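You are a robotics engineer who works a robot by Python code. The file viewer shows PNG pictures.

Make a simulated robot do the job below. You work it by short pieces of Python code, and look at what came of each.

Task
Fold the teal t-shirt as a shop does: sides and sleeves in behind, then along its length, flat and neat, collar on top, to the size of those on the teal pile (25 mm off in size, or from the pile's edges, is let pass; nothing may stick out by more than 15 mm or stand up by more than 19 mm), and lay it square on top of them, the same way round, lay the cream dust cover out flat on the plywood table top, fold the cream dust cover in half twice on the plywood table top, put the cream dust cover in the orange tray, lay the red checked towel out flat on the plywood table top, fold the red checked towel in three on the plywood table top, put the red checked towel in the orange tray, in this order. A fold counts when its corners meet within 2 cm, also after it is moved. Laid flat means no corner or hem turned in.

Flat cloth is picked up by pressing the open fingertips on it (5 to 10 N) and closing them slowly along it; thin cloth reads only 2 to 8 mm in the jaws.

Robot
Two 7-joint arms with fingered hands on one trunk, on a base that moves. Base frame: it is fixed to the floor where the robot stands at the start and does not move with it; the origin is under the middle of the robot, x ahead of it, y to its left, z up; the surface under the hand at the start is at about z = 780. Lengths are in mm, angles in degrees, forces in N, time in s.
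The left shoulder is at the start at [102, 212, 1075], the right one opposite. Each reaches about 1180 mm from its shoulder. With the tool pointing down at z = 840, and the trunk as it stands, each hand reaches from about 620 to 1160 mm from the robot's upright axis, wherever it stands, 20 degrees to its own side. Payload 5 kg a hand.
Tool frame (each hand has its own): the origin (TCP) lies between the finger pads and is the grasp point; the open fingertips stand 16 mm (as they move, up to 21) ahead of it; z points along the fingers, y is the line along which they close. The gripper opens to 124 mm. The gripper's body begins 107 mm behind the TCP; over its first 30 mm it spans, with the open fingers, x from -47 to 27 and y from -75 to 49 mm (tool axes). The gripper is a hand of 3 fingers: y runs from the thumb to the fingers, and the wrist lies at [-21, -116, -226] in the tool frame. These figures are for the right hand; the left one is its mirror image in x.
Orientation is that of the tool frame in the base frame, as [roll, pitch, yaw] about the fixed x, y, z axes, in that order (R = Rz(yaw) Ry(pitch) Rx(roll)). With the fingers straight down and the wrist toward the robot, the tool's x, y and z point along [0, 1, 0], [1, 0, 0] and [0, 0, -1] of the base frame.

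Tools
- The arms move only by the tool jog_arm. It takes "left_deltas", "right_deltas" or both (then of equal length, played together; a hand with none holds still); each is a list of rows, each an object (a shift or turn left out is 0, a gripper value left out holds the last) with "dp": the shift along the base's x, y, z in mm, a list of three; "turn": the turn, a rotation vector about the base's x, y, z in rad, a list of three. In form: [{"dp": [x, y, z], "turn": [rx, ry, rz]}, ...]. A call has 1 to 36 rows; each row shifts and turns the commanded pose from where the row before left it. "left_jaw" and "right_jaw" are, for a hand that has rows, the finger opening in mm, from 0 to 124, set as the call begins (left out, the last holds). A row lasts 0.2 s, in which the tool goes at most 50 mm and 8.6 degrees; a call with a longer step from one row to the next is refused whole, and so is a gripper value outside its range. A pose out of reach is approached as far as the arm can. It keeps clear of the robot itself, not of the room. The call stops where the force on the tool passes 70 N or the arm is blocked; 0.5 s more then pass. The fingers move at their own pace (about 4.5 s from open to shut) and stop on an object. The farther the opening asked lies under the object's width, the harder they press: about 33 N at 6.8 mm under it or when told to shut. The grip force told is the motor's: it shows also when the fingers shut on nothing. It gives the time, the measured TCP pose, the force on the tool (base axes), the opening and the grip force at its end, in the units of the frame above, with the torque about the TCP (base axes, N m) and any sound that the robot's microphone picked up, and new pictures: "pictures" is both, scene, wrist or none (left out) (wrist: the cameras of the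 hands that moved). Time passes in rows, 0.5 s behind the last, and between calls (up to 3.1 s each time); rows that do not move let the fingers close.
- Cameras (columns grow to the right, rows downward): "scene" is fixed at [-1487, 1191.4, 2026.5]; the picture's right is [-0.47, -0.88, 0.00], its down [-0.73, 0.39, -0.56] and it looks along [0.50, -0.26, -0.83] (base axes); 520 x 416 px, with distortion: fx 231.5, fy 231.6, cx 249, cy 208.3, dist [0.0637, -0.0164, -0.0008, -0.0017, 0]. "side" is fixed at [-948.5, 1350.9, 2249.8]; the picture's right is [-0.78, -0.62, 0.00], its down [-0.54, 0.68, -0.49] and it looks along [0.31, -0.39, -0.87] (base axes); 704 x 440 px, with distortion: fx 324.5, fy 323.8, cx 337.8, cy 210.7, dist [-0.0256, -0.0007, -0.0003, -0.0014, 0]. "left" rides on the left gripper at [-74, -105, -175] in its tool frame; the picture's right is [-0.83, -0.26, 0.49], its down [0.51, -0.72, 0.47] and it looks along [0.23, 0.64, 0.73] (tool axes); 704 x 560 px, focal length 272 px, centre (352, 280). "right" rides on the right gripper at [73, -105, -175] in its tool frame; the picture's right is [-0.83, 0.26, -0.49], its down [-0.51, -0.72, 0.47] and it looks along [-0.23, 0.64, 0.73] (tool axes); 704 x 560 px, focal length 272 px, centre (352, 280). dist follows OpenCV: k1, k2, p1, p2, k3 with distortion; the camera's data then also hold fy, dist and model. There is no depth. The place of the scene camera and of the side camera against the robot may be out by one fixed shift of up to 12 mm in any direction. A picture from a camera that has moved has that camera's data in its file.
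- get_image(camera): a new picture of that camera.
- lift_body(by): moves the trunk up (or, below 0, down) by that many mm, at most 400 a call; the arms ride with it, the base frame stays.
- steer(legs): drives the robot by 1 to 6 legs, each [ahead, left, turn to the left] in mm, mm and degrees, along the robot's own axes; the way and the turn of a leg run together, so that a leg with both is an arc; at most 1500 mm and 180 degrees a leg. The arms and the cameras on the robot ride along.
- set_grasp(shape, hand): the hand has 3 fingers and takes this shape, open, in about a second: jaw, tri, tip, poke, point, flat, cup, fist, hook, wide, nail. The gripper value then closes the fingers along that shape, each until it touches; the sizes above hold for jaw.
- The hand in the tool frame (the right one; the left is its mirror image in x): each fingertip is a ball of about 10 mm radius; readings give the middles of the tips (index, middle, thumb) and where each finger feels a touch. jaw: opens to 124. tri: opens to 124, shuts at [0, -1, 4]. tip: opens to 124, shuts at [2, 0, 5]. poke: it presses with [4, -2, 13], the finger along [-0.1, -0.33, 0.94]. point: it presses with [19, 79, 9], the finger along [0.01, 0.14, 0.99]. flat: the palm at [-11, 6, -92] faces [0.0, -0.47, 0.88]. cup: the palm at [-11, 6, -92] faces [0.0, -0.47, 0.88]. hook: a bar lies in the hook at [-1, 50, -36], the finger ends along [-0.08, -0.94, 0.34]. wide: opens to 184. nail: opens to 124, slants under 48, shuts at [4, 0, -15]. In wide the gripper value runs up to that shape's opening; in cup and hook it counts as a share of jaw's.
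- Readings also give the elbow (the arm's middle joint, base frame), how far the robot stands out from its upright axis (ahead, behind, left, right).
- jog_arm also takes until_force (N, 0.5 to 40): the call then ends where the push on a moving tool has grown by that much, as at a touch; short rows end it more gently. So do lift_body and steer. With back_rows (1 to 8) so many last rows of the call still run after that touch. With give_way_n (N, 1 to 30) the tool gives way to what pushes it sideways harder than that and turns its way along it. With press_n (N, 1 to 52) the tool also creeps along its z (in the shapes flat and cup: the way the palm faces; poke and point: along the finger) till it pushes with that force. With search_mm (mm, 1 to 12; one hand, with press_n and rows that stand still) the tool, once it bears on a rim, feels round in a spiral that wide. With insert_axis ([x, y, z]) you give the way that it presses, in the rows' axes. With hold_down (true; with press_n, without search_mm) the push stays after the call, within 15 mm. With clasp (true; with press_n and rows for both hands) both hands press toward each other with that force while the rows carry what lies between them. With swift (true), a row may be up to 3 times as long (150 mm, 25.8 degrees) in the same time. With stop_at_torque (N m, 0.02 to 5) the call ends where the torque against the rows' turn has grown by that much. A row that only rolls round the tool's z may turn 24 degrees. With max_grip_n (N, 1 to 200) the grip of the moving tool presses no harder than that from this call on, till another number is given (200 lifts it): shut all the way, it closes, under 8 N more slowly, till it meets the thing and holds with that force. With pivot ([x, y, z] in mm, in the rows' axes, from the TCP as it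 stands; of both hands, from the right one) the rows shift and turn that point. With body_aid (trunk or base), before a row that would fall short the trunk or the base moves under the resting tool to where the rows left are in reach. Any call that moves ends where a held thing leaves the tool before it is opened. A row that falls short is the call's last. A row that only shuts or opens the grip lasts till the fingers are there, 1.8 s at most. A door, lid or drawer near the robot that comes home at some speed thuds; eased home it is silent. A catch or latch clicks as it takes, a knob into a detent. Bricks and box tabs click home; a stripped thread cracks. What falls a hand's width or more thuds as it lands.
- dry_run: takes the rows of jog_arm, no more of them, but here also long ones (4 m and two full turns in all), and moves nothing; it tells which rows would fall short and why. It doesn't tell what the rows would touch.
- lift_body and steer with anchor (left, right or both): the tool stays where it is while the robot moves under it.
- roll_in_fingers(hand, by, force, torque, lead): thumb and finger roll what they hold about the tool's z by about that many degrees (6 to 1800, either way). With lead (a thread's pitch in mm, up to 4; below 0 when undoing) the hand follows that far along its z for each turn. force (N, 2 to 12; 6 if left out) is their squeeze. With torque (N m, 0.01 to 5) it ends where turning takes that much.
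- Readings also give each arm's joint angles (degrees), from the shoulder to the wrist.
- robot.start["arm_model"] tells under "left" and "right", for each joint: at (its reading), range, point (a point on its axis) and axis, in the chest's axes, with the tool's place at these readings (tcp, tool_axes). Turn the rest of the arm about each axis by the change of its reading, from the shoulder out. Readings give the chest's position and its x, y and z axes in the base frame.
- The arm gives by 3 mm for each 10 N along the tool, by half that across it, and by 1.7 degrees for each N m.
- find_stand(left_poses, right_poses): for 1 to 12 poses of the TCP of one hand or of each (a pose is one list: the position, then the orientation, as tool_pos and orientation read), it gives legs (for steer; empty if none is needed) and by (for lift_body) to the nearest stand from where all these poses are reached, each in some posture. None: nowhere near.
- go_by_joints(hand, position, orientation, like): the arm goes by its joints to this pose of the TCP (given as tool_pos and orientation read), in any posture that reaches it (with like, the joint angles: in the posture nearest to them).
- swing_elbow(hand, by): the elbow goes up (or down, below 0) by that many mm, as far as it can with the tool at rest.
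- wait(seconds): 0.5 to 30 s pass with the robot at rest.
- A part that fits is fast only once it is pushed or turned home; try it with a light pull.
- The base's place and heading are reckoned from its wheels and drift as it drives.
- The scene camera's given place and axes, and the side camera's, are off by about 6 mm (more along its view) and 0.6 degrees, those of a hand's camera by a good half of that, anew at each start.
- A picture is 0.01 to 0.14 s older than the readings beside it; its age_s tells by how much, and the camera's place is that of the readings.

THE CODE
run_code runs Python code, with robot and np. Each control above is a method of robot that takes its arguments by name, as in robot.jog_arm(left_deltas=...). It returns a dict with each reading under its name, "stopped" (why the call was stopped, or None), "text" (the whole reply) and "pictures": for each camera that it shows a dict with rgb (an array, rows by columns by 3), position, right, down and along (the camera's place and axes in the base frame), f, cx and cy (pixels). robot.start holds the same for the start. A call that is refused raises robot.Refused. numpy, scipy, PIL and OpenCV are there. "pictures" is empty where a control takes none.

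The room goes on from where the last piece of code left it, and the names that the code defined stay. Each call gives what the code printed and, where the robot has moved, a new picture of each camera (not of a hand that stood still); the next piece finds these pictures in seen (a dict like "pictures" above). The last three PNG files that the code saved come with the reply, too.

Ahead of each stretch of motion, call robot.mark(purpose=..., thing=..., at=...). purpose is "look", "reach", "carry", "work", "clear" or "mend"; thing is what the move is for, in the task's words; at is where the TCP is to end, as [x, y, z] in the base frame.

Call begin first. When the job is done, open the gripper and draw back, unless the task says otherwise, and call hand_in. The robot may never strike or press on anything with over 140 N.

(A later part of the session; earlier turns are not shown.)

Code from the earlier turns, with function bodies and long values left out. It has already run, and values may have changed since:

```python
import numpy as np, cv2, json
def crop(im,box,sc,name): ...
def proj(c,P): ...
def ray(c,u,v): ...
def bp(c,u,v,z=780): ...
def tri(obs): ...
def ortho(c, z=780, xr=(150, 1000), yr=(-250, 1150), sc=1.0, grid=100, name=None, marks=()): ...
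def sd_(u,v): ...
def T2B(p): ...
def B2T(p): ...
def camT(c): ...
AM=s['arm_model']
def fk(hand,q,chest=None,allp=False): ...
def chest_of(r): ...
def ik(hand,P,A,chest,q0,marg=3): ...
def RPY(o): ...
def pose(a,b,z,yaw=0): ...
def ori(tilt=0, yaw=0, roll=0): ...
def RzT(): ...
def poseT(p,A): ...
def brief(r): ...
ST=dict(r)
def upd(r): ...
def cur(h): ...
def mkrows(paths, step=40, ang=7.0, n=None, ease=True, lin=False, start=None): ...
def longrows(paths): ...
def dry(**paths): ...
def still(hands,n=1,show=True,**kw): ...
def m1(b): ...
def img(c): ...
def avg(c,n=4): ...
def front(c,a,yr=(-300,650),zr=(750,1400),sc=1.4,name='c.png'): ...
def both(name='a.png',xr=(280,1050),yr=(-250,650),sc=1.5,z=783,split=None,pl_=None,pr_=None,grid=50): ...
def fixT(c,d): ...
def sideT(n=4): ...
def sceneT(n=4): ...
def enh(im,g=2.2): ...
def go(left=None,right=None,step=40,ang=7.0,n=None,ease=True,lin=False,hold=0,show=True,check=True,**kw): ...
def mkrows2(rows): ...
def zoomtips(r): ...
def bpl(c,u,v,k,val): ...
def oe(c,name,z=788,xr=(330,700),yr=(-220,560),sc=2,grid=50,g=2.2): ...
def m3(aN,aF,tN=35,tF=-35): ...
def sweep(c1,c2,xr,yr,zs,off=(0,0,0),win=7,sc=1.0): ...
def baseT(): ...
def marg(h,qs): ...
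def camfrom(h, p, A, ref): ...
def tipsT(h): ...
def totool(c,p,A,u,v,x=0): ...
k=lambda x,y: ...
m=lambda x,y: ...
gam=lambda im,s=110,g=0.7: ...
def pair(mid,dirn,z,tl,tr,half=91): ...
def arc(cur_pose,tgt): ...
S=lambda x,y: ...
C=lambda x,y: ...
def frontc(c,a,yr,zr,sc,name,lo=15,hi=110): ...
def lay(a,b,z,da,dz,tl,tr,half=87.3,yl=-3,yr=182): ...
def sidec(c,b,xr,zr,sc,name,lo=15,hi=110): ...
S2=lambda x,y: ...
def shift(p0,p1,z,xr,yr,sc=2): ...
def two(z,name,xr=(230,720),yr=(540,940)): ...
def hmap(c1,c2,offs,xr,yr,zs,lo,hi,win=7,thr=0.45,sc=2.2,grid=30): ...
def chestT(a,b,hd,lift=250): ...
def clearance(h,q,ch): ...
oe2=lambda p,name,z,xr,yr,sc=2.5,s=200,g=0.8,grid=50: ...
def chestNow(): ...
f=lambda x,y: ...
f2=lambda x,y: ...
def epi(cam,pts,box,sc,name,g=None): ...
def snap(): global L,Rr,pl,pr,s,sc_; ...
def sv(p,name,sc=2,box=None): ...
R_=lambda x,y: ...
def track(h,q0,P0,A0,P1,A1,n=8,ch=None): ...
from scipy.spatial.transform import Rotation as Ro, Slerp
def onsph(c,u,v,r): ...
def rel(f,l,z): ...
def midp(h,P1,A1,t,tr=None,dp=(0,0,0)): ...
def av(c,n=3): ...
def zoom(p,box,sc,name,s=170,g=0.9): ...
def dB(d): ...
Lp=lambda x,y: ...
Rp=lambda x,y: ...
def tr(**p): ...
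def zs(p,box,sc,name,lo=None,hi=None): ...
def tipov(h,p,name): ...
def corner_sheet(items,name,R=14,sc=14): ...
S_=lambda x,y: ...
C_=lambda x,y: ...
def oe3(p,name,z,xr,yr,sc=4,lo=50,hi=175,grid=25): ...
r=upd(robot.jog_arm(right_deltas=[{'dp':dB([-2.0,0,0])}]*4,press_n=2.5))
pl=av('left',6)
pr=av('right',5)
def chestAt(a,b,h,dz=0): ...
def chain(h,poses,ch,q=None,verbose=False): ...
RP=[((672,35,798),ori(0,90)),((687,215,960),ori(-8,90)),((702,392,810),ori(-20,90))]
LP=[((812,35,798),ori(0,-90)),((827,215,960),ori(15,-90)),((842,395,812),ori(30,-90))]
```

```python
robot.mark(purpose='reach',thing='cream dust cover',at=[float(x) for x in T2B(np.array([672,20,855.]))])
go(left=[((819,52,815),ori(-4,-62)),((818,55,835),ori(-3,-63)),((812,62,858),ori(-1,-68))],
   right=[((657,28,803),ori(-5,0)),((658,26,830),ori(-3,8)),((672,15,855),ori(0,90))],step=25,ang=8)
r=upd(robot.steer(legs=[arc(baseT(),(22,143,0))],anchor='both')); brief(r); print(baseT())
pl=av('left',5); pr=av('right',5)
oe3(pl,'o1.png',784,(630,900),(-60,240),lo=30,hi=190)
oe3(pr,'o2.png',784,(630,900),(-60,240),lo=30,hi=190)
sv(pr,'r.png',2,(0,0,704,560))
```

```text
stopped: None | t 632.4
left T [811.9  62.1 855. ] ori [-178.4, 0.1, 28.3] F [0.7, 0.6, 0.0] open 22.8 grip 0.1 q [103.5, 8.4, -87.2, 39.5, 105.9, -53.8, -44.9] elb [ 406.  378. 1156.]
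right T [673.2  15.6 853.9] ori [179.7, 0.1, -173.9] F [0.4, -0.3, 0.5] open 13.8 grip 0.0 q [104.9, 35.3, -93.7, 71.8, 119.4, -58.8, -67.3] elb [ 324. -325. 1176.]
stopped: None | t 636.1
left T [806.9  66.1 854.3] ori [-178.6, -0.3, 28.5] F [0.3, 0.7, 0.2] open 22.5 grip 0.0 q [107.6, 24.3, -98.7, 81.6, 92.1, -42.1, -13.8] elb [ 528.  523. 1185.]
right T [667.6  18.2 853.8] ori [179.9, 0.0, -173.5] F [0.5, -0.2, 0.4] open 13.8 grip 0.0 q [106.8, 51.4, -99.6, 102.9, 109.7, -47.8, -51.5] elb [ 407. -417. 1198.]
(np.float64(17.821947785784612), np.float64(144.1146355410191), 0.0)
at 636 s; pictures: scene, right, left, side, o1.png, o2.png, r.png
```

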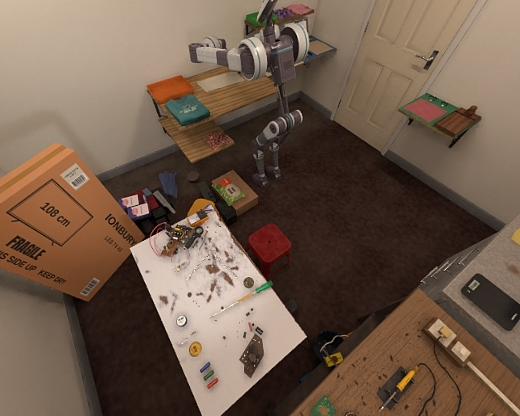

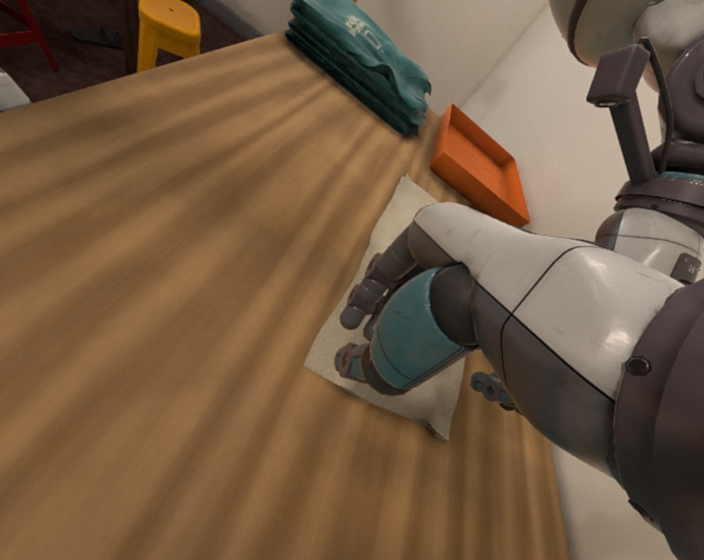

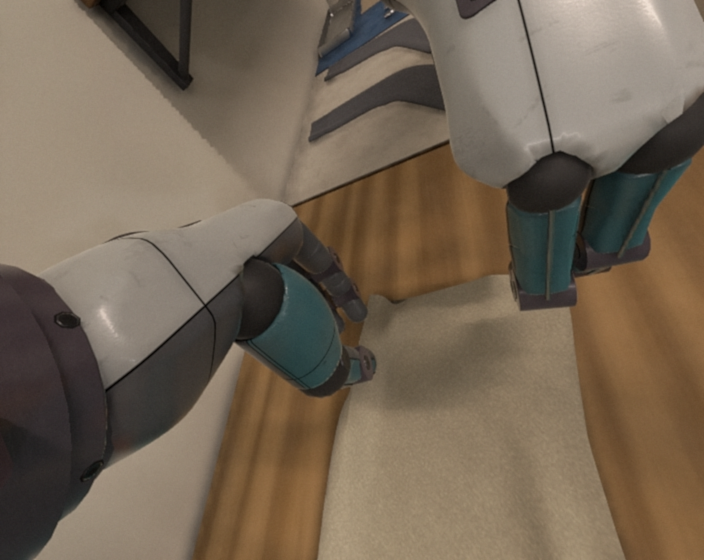

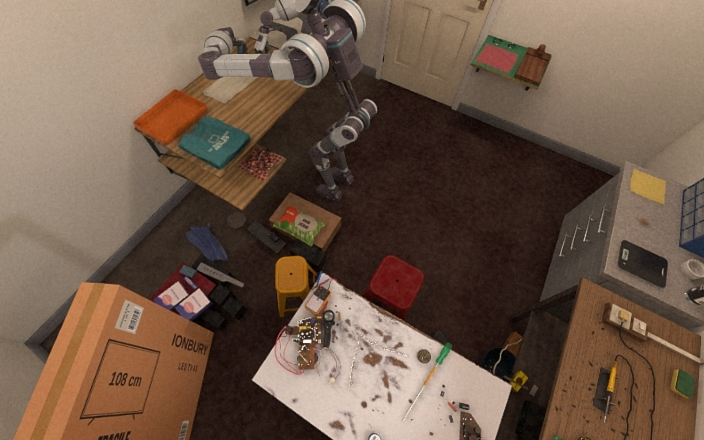

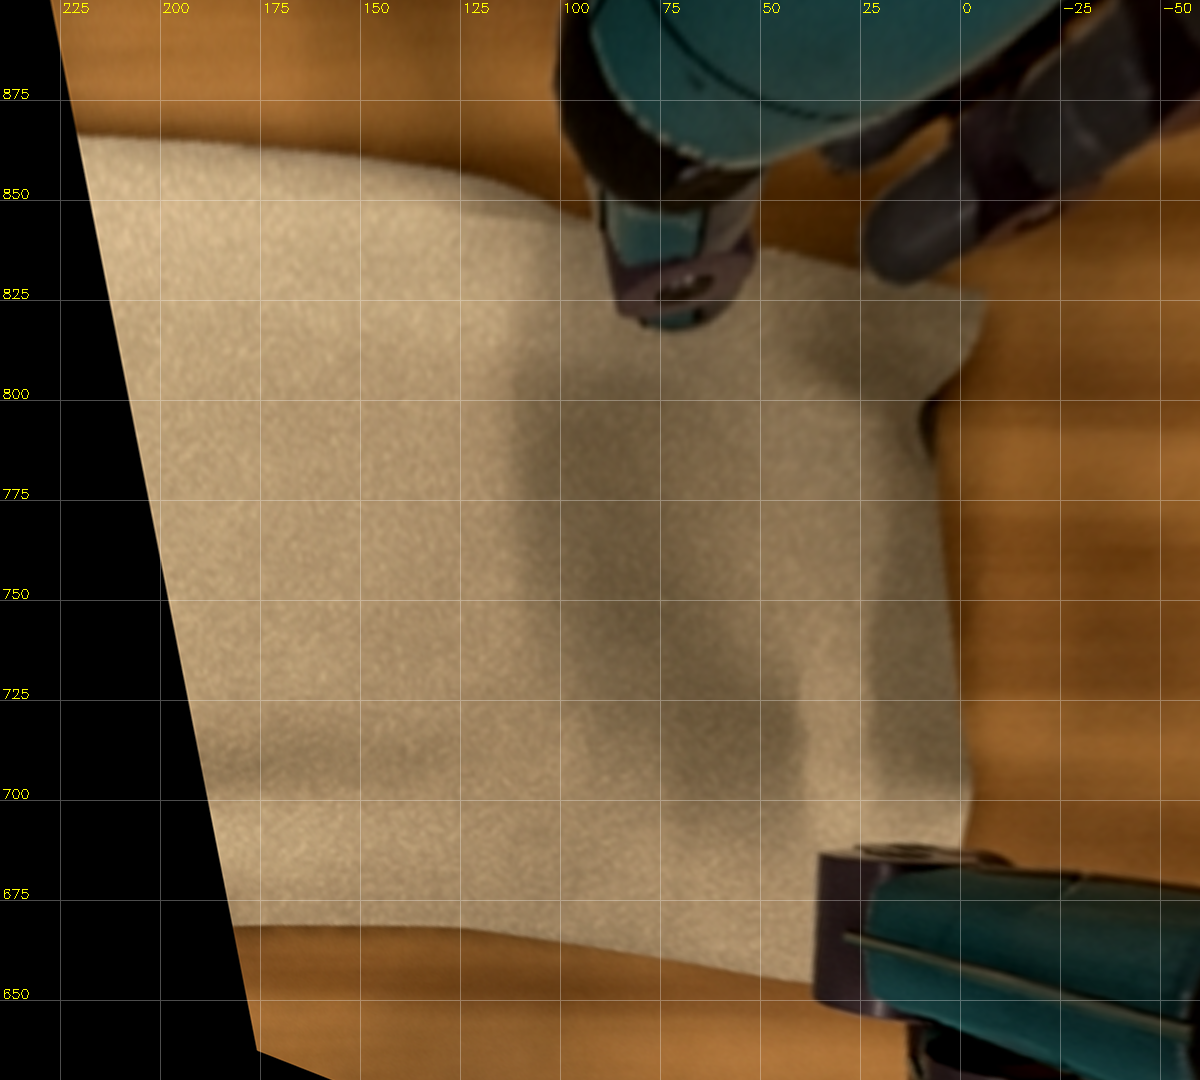

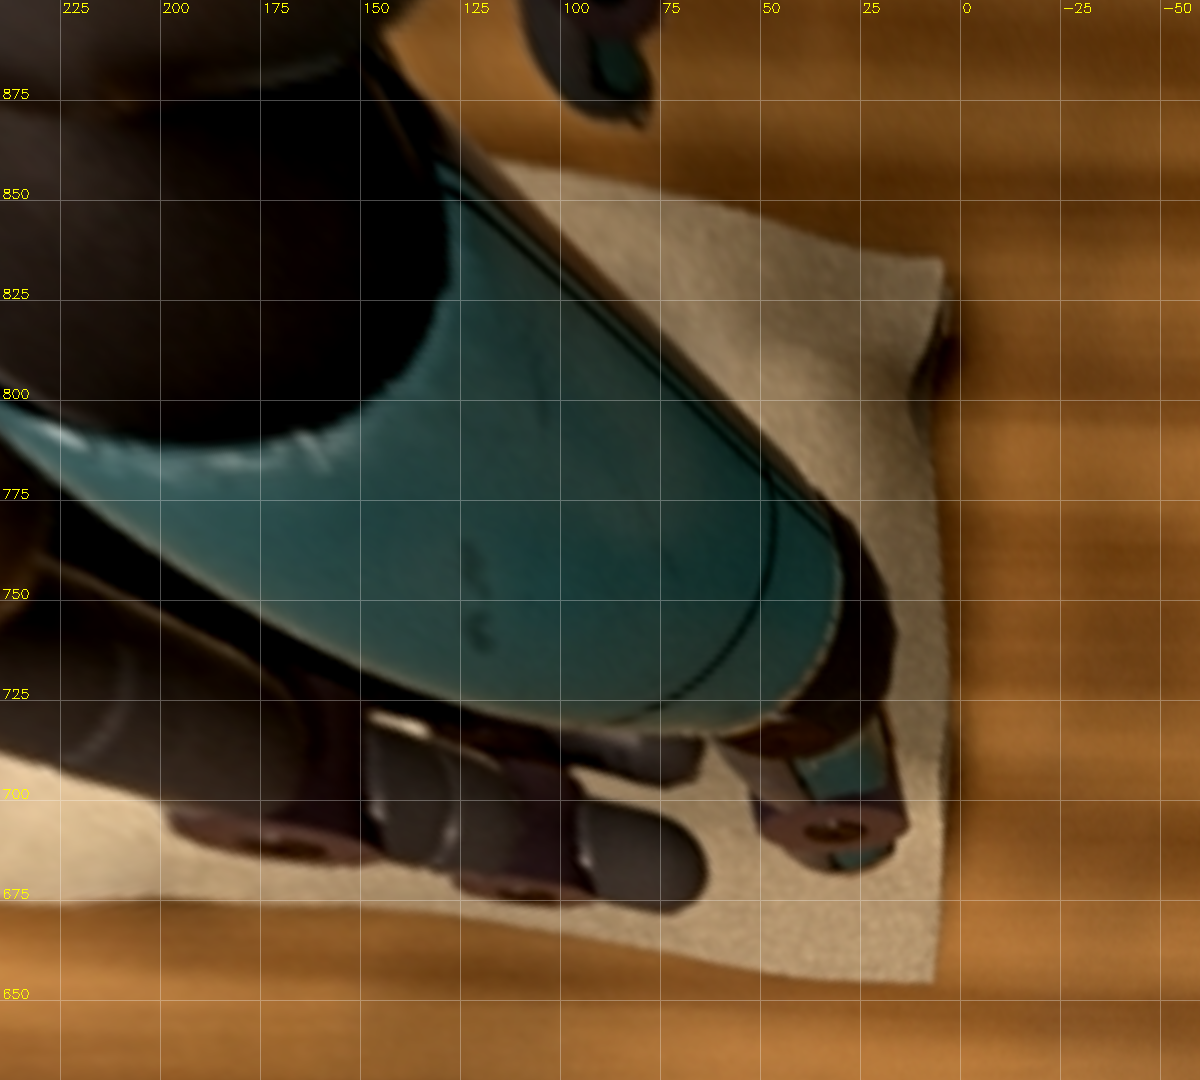

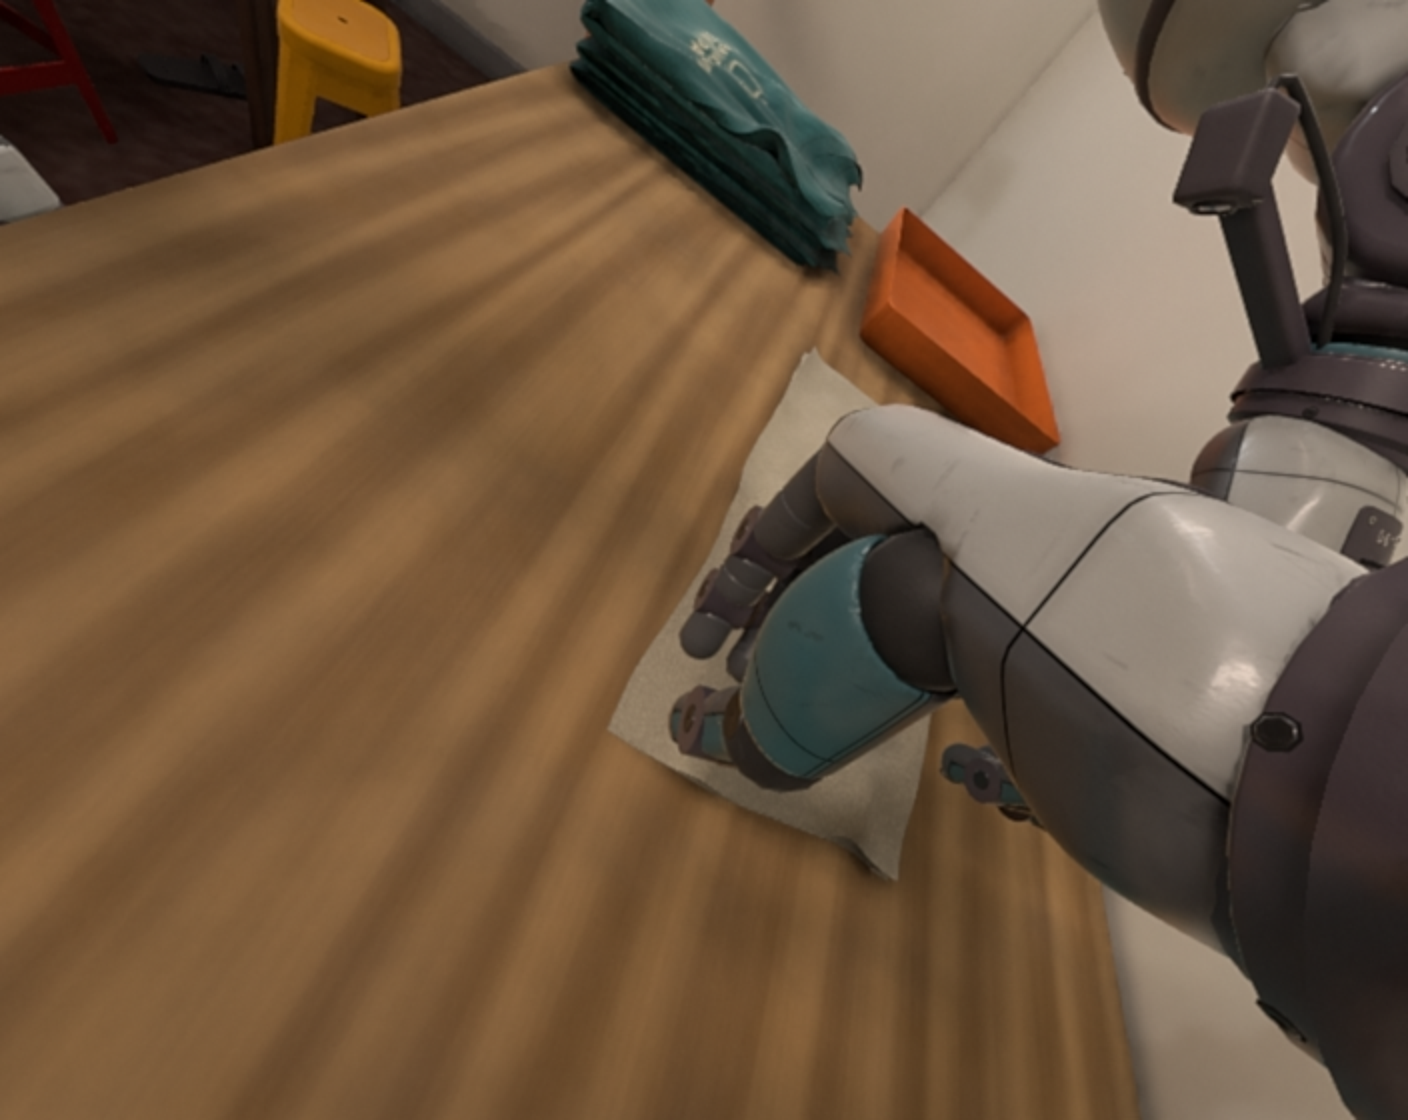

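```python
pr=av('right',8)
zs(pr,(390,385,480,455),11,'a0.png',20,170)
zs(pr,(290,330,380,410),11,'a1.png',40,190)
Rr=camT(pr)
print('R corner',bp(Rr,304.5,364.5,783),'L',bp(Rr,406,176,783),bp(Rr,403,178,783))
zs(pr,(370,150,460,230),11,'a2.png',40,200)
```

```text
R corner [655.86396416   7.5208861  783.        ] L [702.18419512 437.90519228 783.        ] [697.22653463 423.41014349 783.        ]
at 636 s; pictures: a0.png, a1.png, a2.png
```

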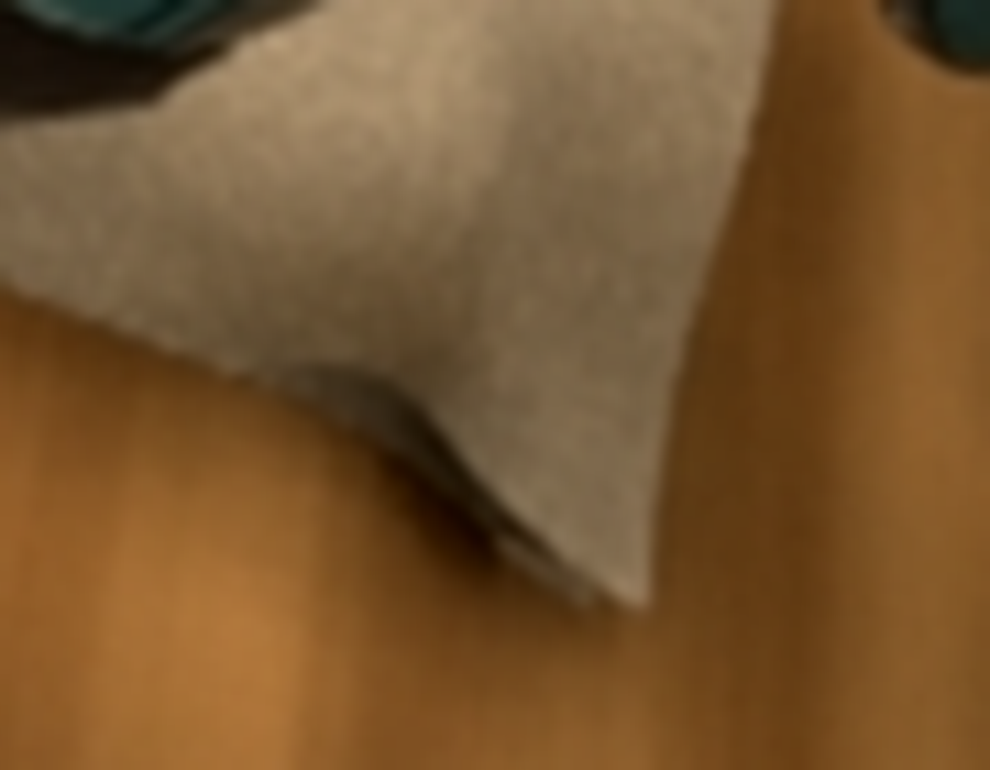

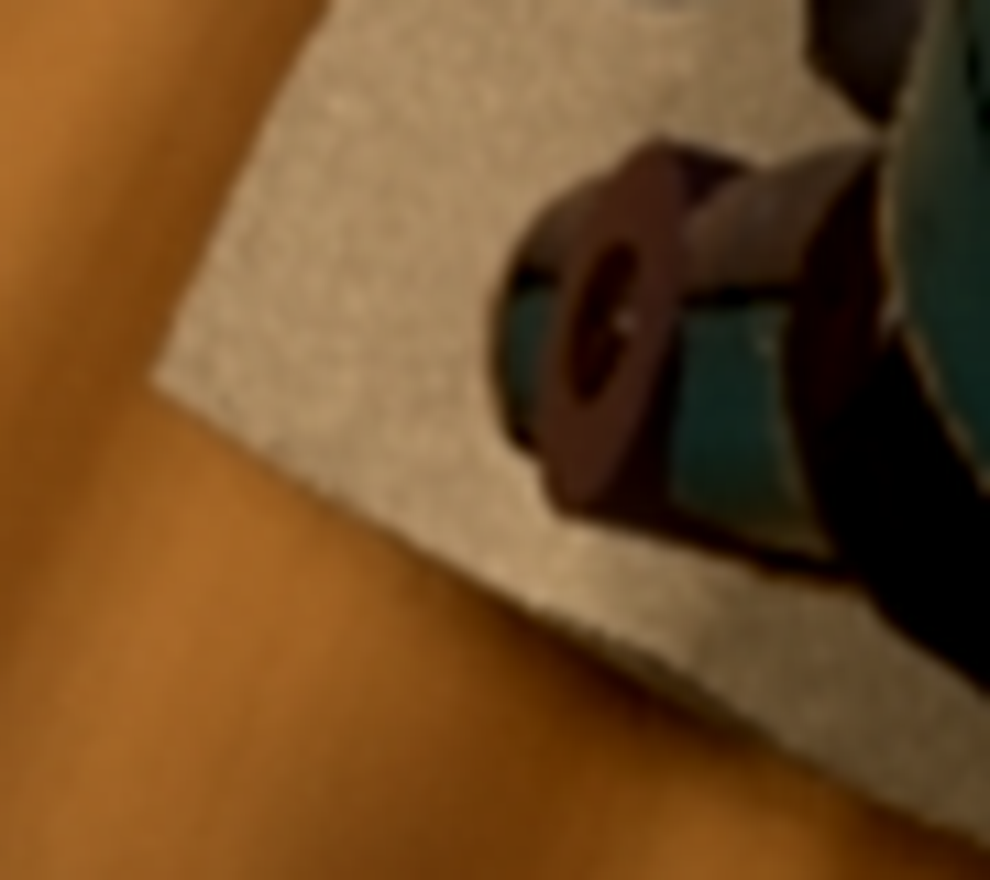

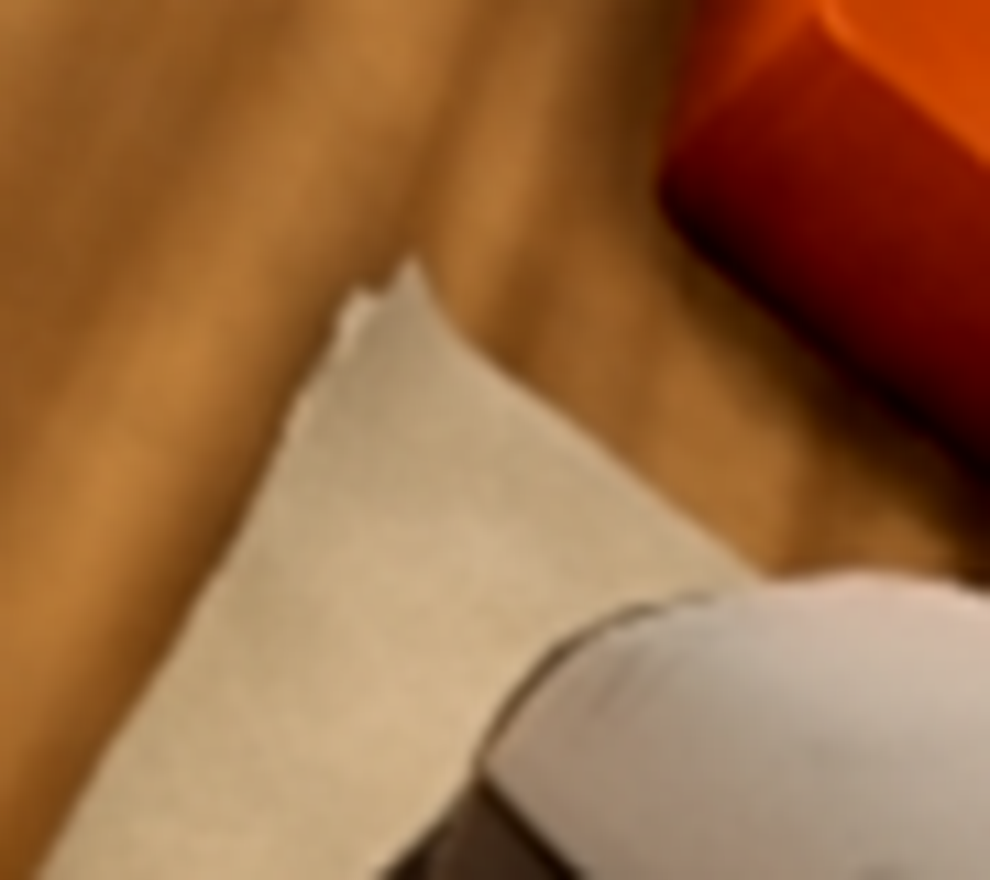

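```python
robot.mark(purpose='reach',thing='cream dust cover',at=[float(x) for x in T2B(np.array([677,41,798.]))])
AR=ori(1,90); AL=ori(0,-90)
go(right=[((675,34,835),AR),((677,41,815),AR),((677,41,804),AR)],left=[((799,47,838),ori(0,-84)),((795,41,818),AL),((795,41,804),AL)],step=18,ang=7,left_jaw=40,right_jaw=40)
still(['left','right'],6,press_n=8)
print(tipsT('left'),tipsT('right'))
pl=av('left',4); pr=av('right',4)
zs(pl,(290,220,600,440),4,'a0.png',20,170)
zs(pr,(260,240,480,460),5,'a1.png',20,180)
```

```text
stopped: None | t 638.5
left T [794.3  42.2 804. ] ori [179.9, 0.2, 6.5] F [0.2, 0.4, 0.5] open 38.7 grip 0.1 q [99.9, 19.2, -91.9, 70.9, 105.8, -50.8, -49.2] elb [ 529.  482. 1126.]
right T [677.1  41.2 804. ] ori [179.2, -0.1, -173.5] F [0.4, -0.1, 0.3] open 39.6 grip 0.0 q [103.1, 47.5, -100.2, 98.7, 109.1, -44.5, -53.3] elb [ 425. -395. 1171.]
stopped: None | t 640.1
left T [794.5  41.6 797.4] ori [179.9, -0.1, 6.1] F [1.5, 1.9, 8.0] open 40.8 grip 0.0 q [99.1, 18.9, -91.6, 70.2, 105.6, -50.8, -50.3] elb [ 528.  479. 1120.]
right T [676.8  41.7 798.2] ori [179.4, 0.0, -173.5] F [1.1, -0.9, 8.5] open 41.1 grip 0.1 q [102.5, 47.2, -100.2, 98.2, 108.7, -44.4, -53.5] elb [ 425. -393. 1167.]
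[[785.5  12.2 792.2]
 [810.4  12.2 793. ]
 [794.2  73.2 794.7]] [[668.5  70.9 792.7]
 [692.   71.8 793.5]
 [676.7  10.6 794.3]]
at 640 s; pictures: scene, right, left, side, a0.png, a1.png
```

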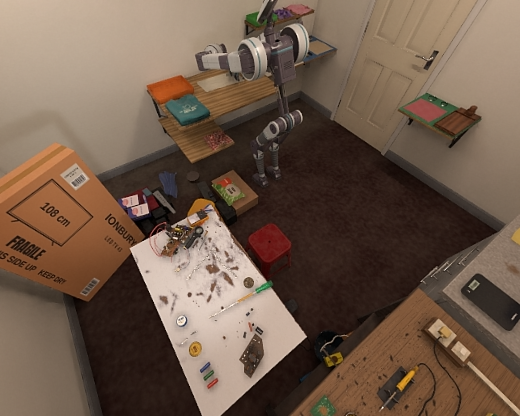

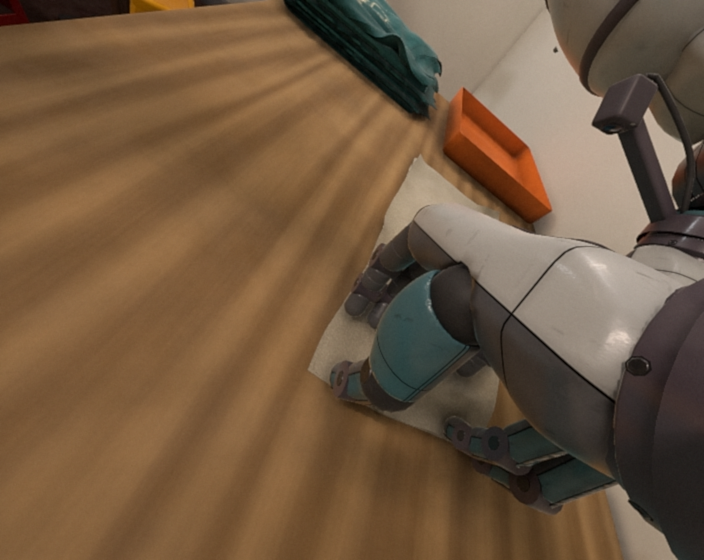

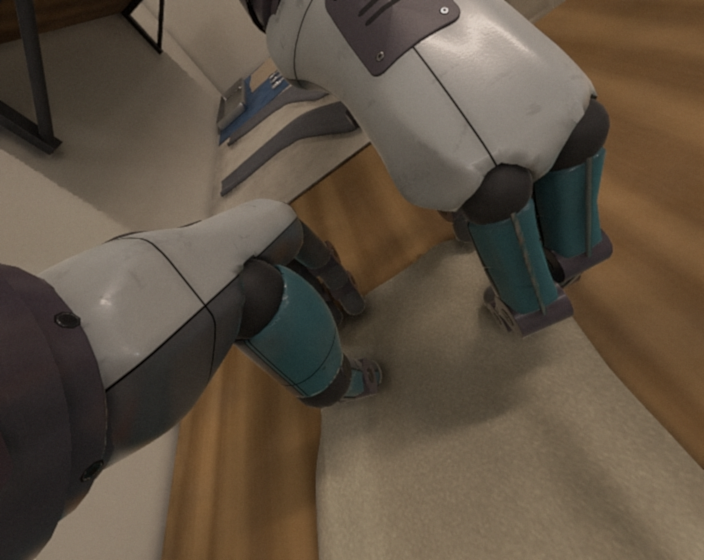

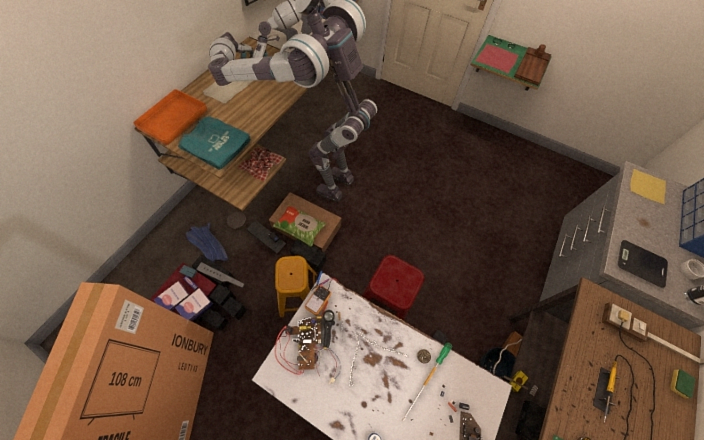

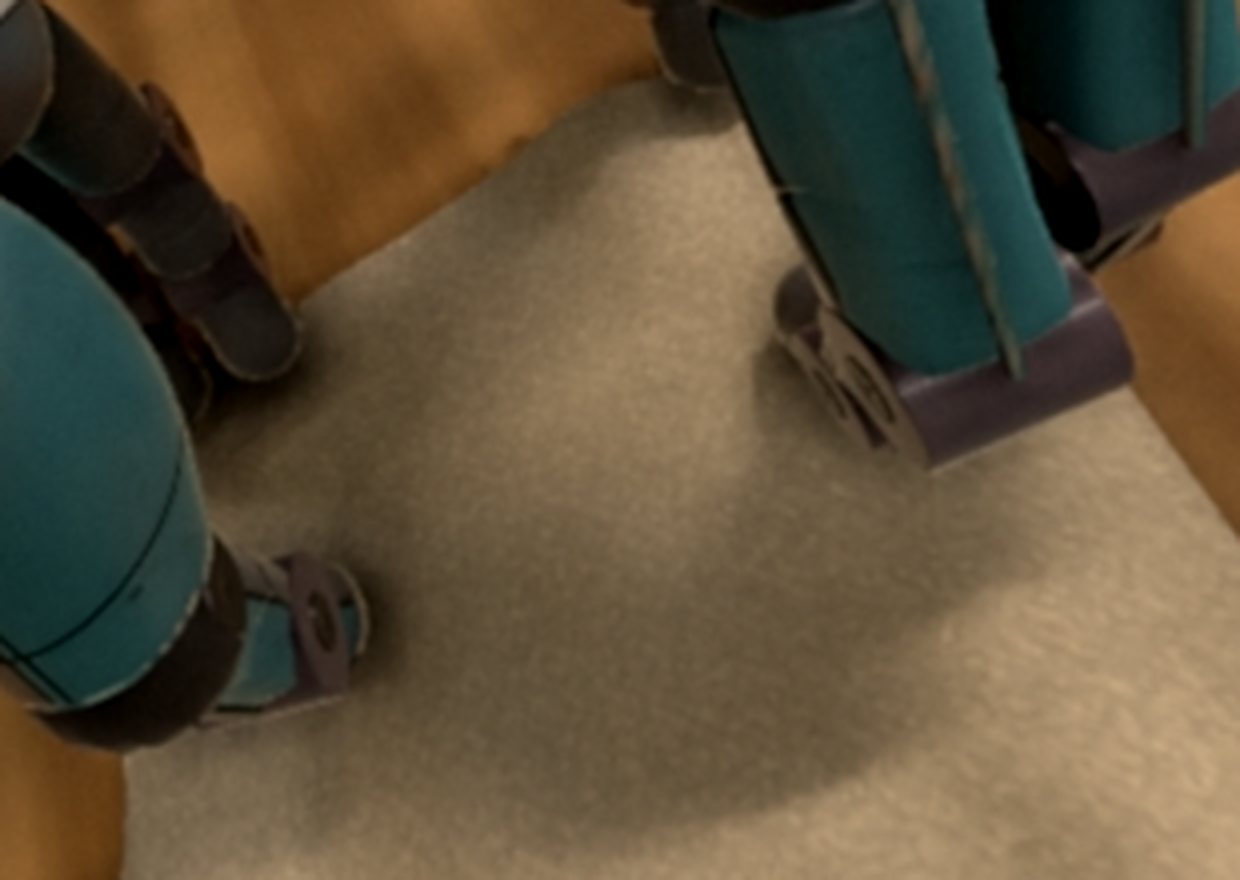

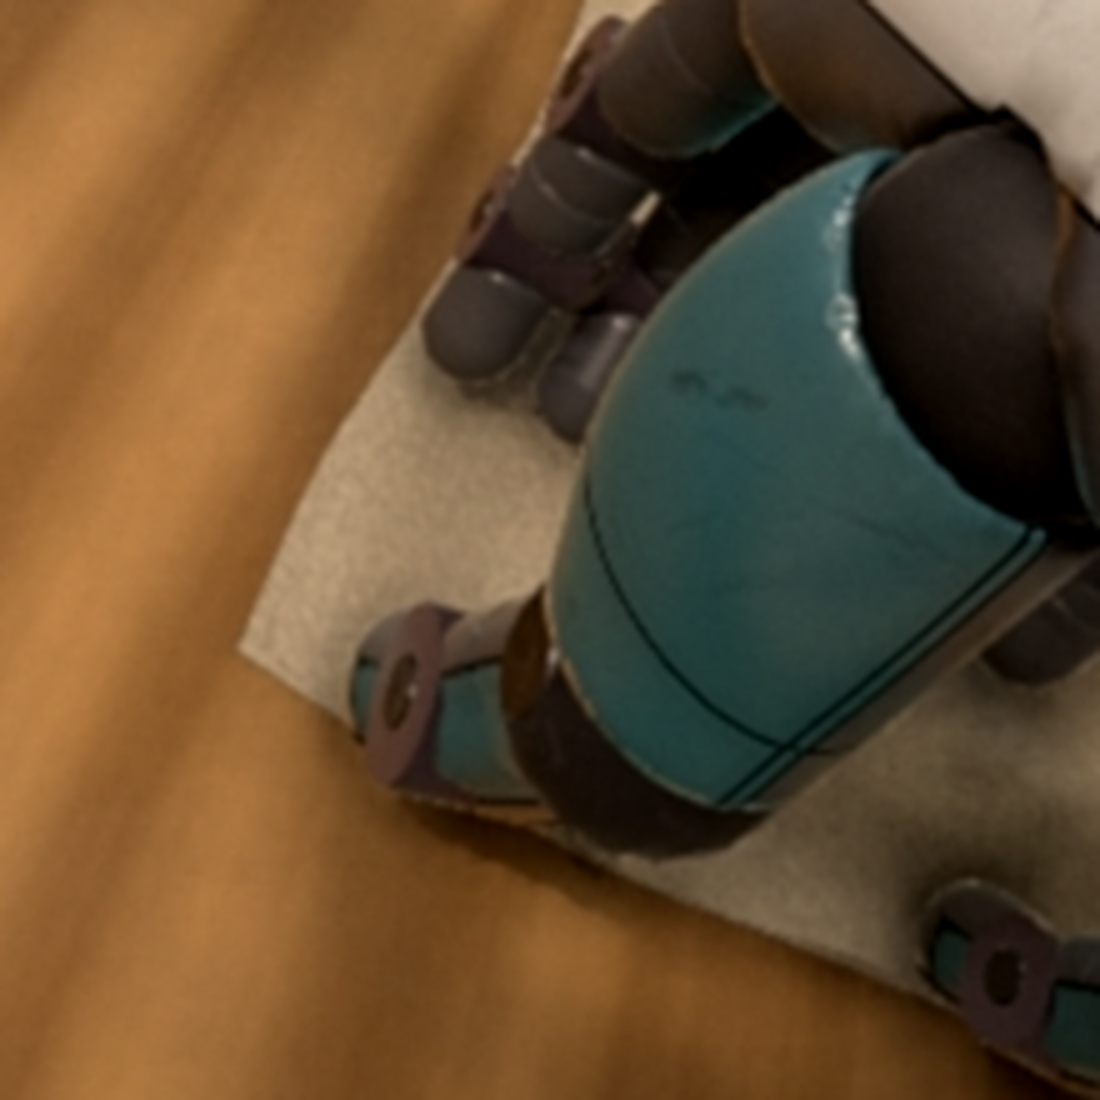

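```python
robot.mark(purpose='work',thing='cream dust cover',at=[float(x) for x in T2B(np.array([702,392,810.]))])
still(['left','right'],11,press_n=8,left_jaw=0,right_jaw=0)
pl0=av('left',3); pr0=av('right',3)
pR=cur('right')[0]; pL=cur('left')[0]
go(right=[((678,46,820),AR),((679,56,848),ori(0,90))],left=[((795,46,820),AL),((796,56,848),AL)],step=18)
pl=av('left',4); pr=av('right',4)
zs(pr0,(260,240,480,460),5,'a2.png',20,180)
zs(pl,(290,220,600,440),4,'a0.png',20,170)
zs(pr,(260,240,500,480),4.5,'a1.png',20,180)
```

```text
stopped: None | t 644.5
left T [793.6  41.3 797.3] ori [179.8, 0.0, 6.1] F [-0.4, 0.5, 7.7] open 0.0 grip 32.3 q [99.1, 18.9, -91.5, 70.3, 105.6, -50.8, -50.2] elb [ 528.  479. 1119.]
right T [678.2  41.7 798.5] ori [179.2, 0.3, -173.5] F [3.3, 0.3, 8.1] open 0.0 grip 32.8 q [102.3, 47.3, -99.9, 98.2, 108.6, -44.3, -53.7] elb [ 425. -393. 1166.]
stopped: None | t 646.1
left T [797.   56.5 843.4] ori [-179.8, -0.2, 6.6] F [0.4, 0.6, -0.1] open 0.0 grip 33.1 q [101.6, 21.4, -90.2, 73.9, 104.9, -53.2, -47.1] elb [ 528.  499. 1143.]
right T [678.1  55.2 843.7] ori [179.6, -0.4, -174.0] F [0.4, -0.2, 0.5] open 0.0 grip 3.4 q [105.7, 47.1, -99.3, 100.6, 108.4, -46.6, -48.6] elb [ 431. -393. 1188.]
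at 646 s; pictures: scene, right, left, side, a2.png, a0.png, a1.png
```

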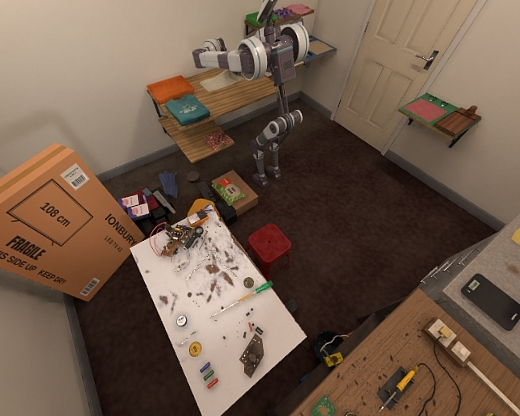

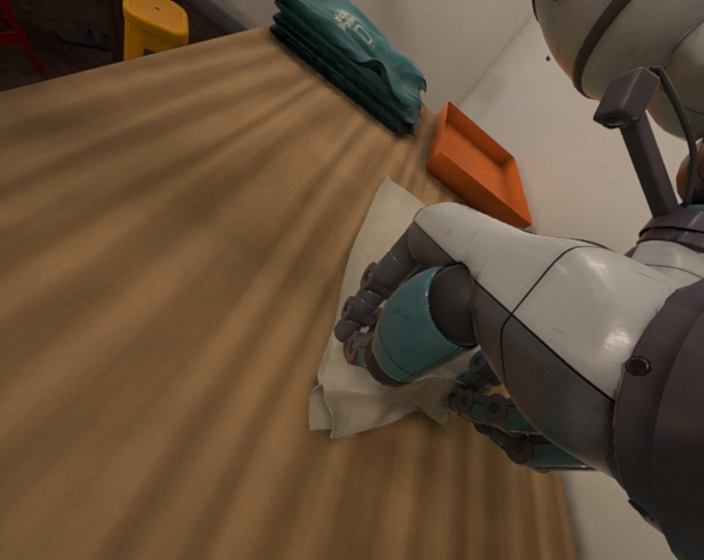

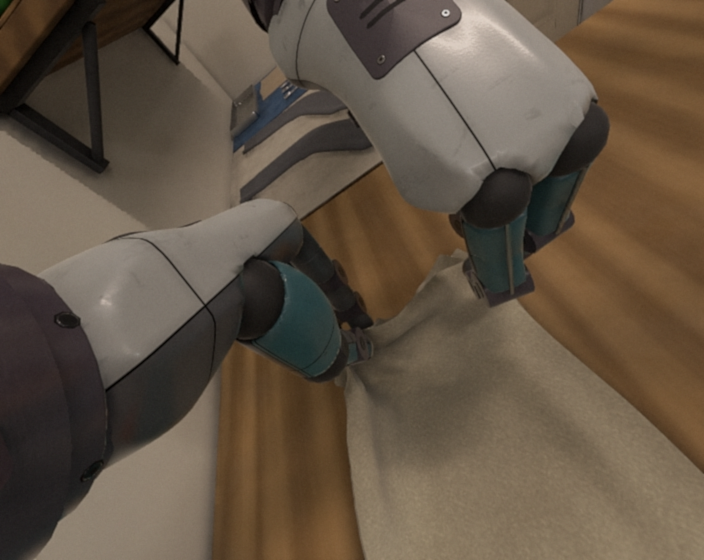

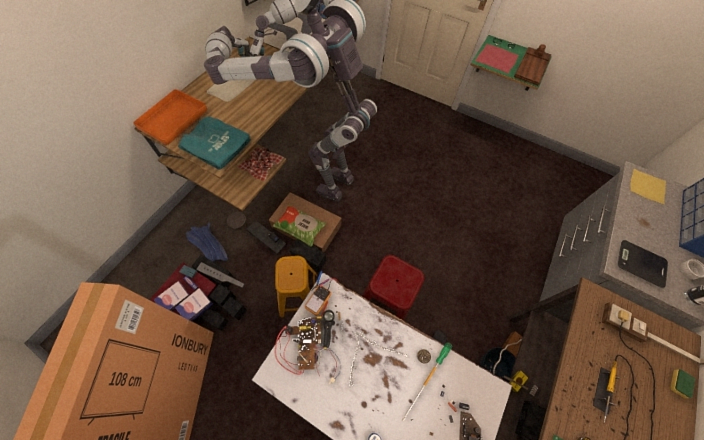

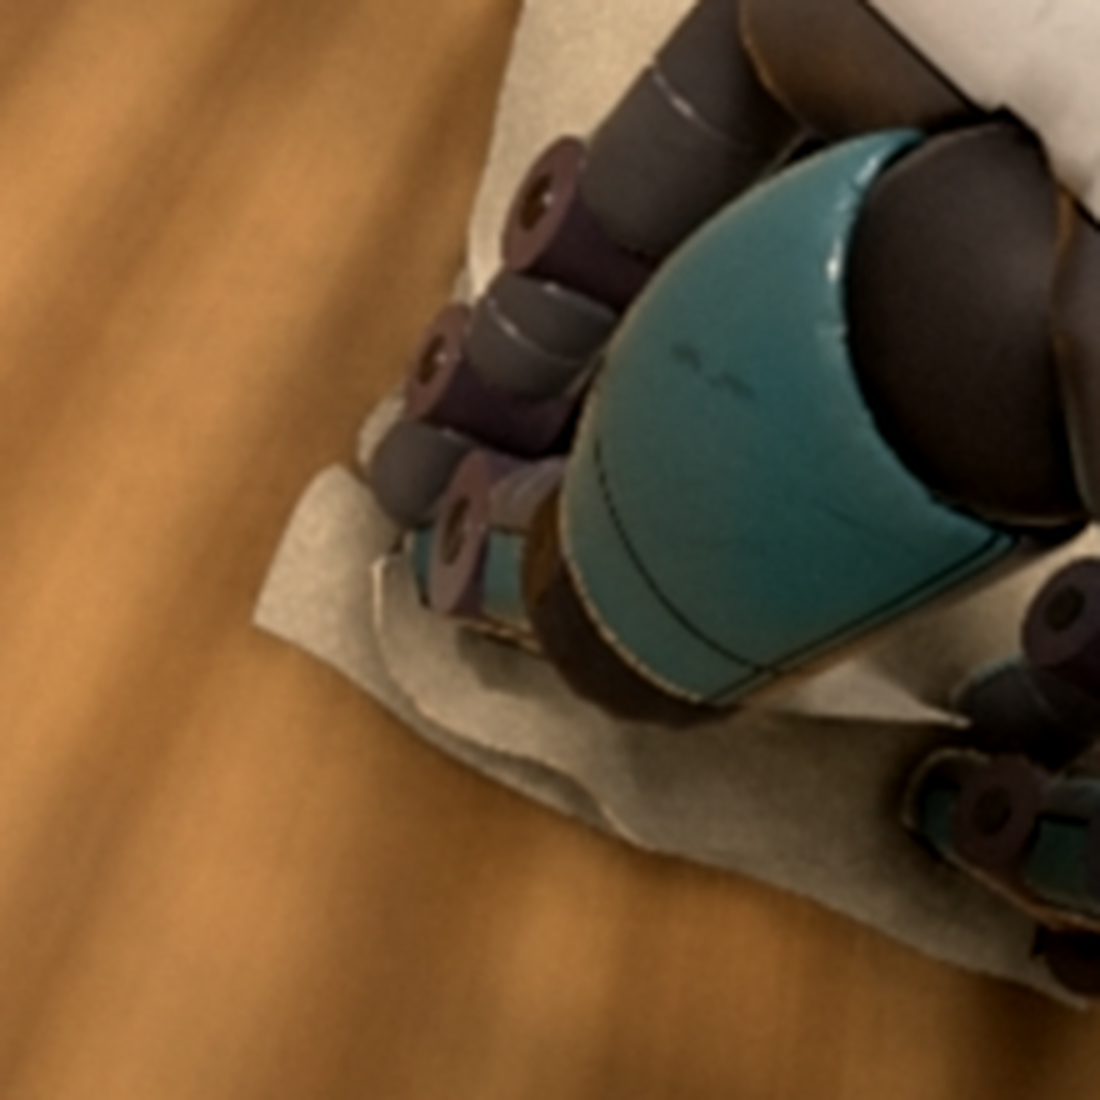

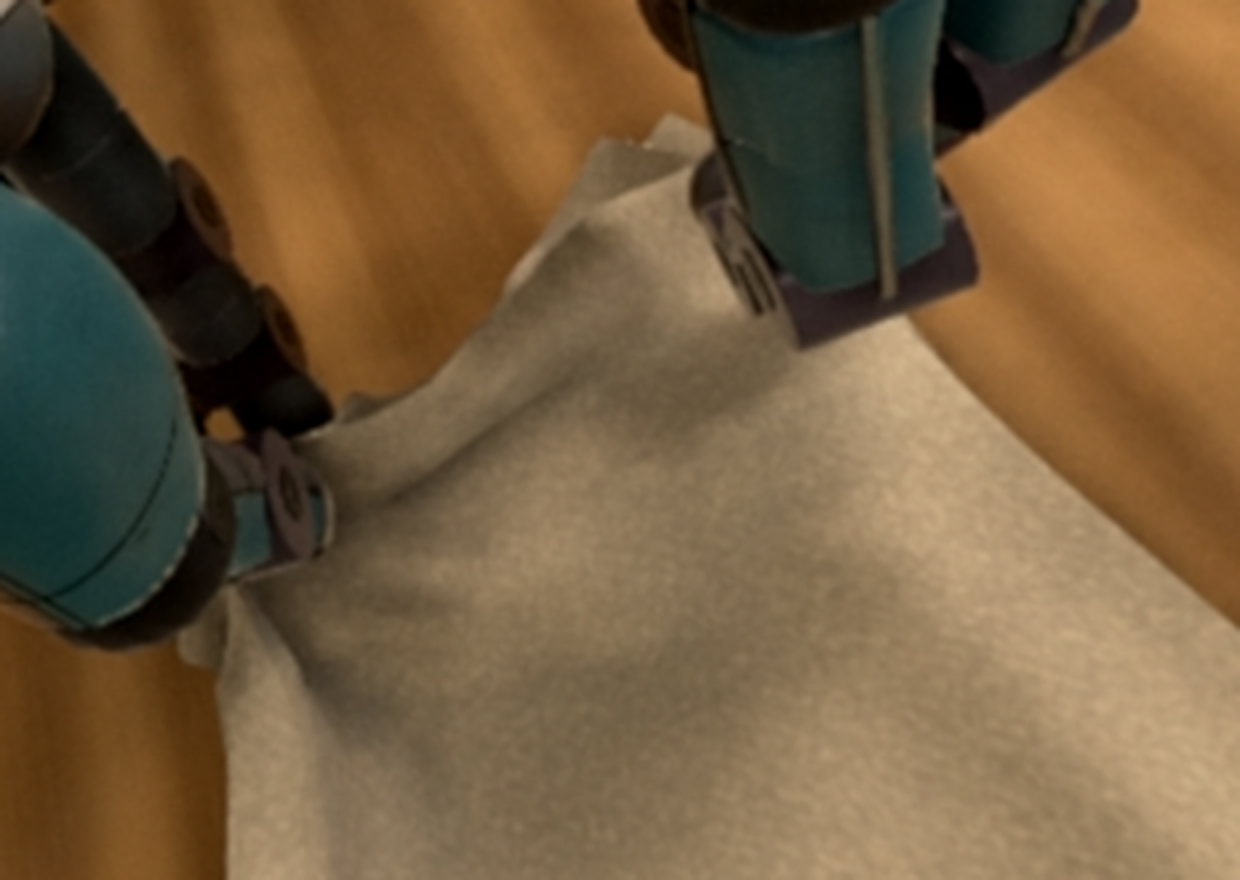

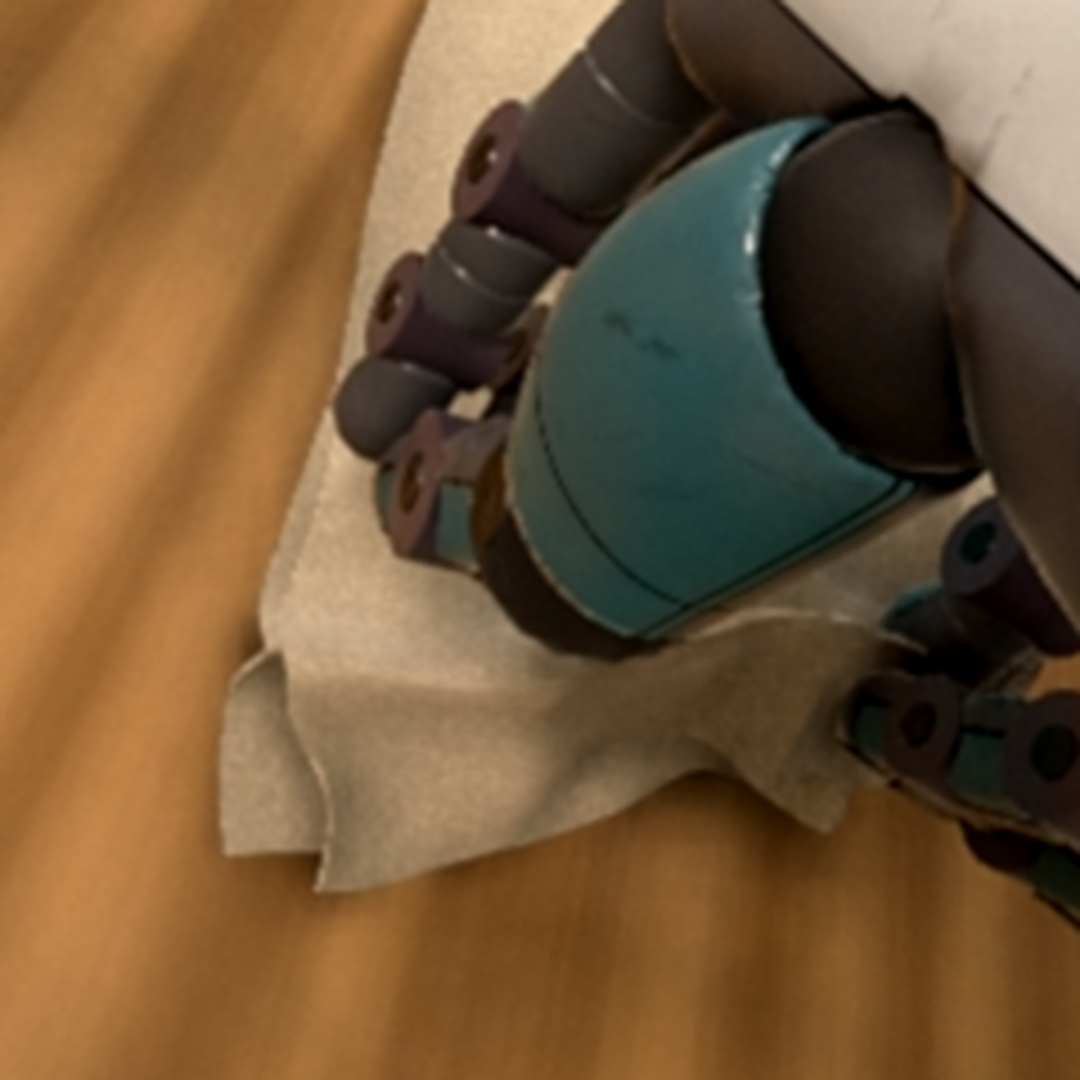

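```python
pl=av('left',8); pr=av('right',8); L=camT(pl); Rr=camT(pr)
print('top corner',tri([(Rr,330.5,438),(L,290+602/4-2,220+140/4)]))
print('bottom corner',tri([(Rr,310,430),(L,290+670/4-2,220+113/4)]))
print('edge hump',tri([(Rr,260+700/4.5,240+768/4.5),(L,290+480/4-2,220+330/4)]))
print('far pt',tri([(Rr,260+830/4.5,240+830/4.5),(L,290+352/4-2,220+395/4)]))
print(bp(Rr,330.5,438,783),bp(Rr,310,430,783),bp(Rr,388,177,783))
zs(pr,(295,355,475,455),7,'a1.png',20,180)
zs(pl,(330,235,500,400),7,'a0.png',20,150)
sv(av('side',6),'s.png',7,(190,30,310,120))
```

```text
top corner (array([703.31822324,  -6.13550363, 791.0473726 ]), [array([0. , 0.1]), array([ 0.1, -0. ])])
bottom corner (array([686.21011626,  -5.84787276, 786.91357261]), [array([0. , 0.1]), array([ 0.1, -0. ])])
edge hump (array([753.42619915,  35.76072506, 819.20621598]), [array([-6.8, -6.3]), array([-8.5, -1.5])])
far pt (array([784.3591425 ,  35.16531912, 820.62777567]), [array([-7.2, -5.9]), array([-7.9, -1.8])])
[706.78029872  -4.53457349 783.        ] [687.5347559   -5.05911994 783.        ] [678.51081678 412.47902541 783.        ]
at 646 s; pictures: a1.png, a0.png, s.png
```

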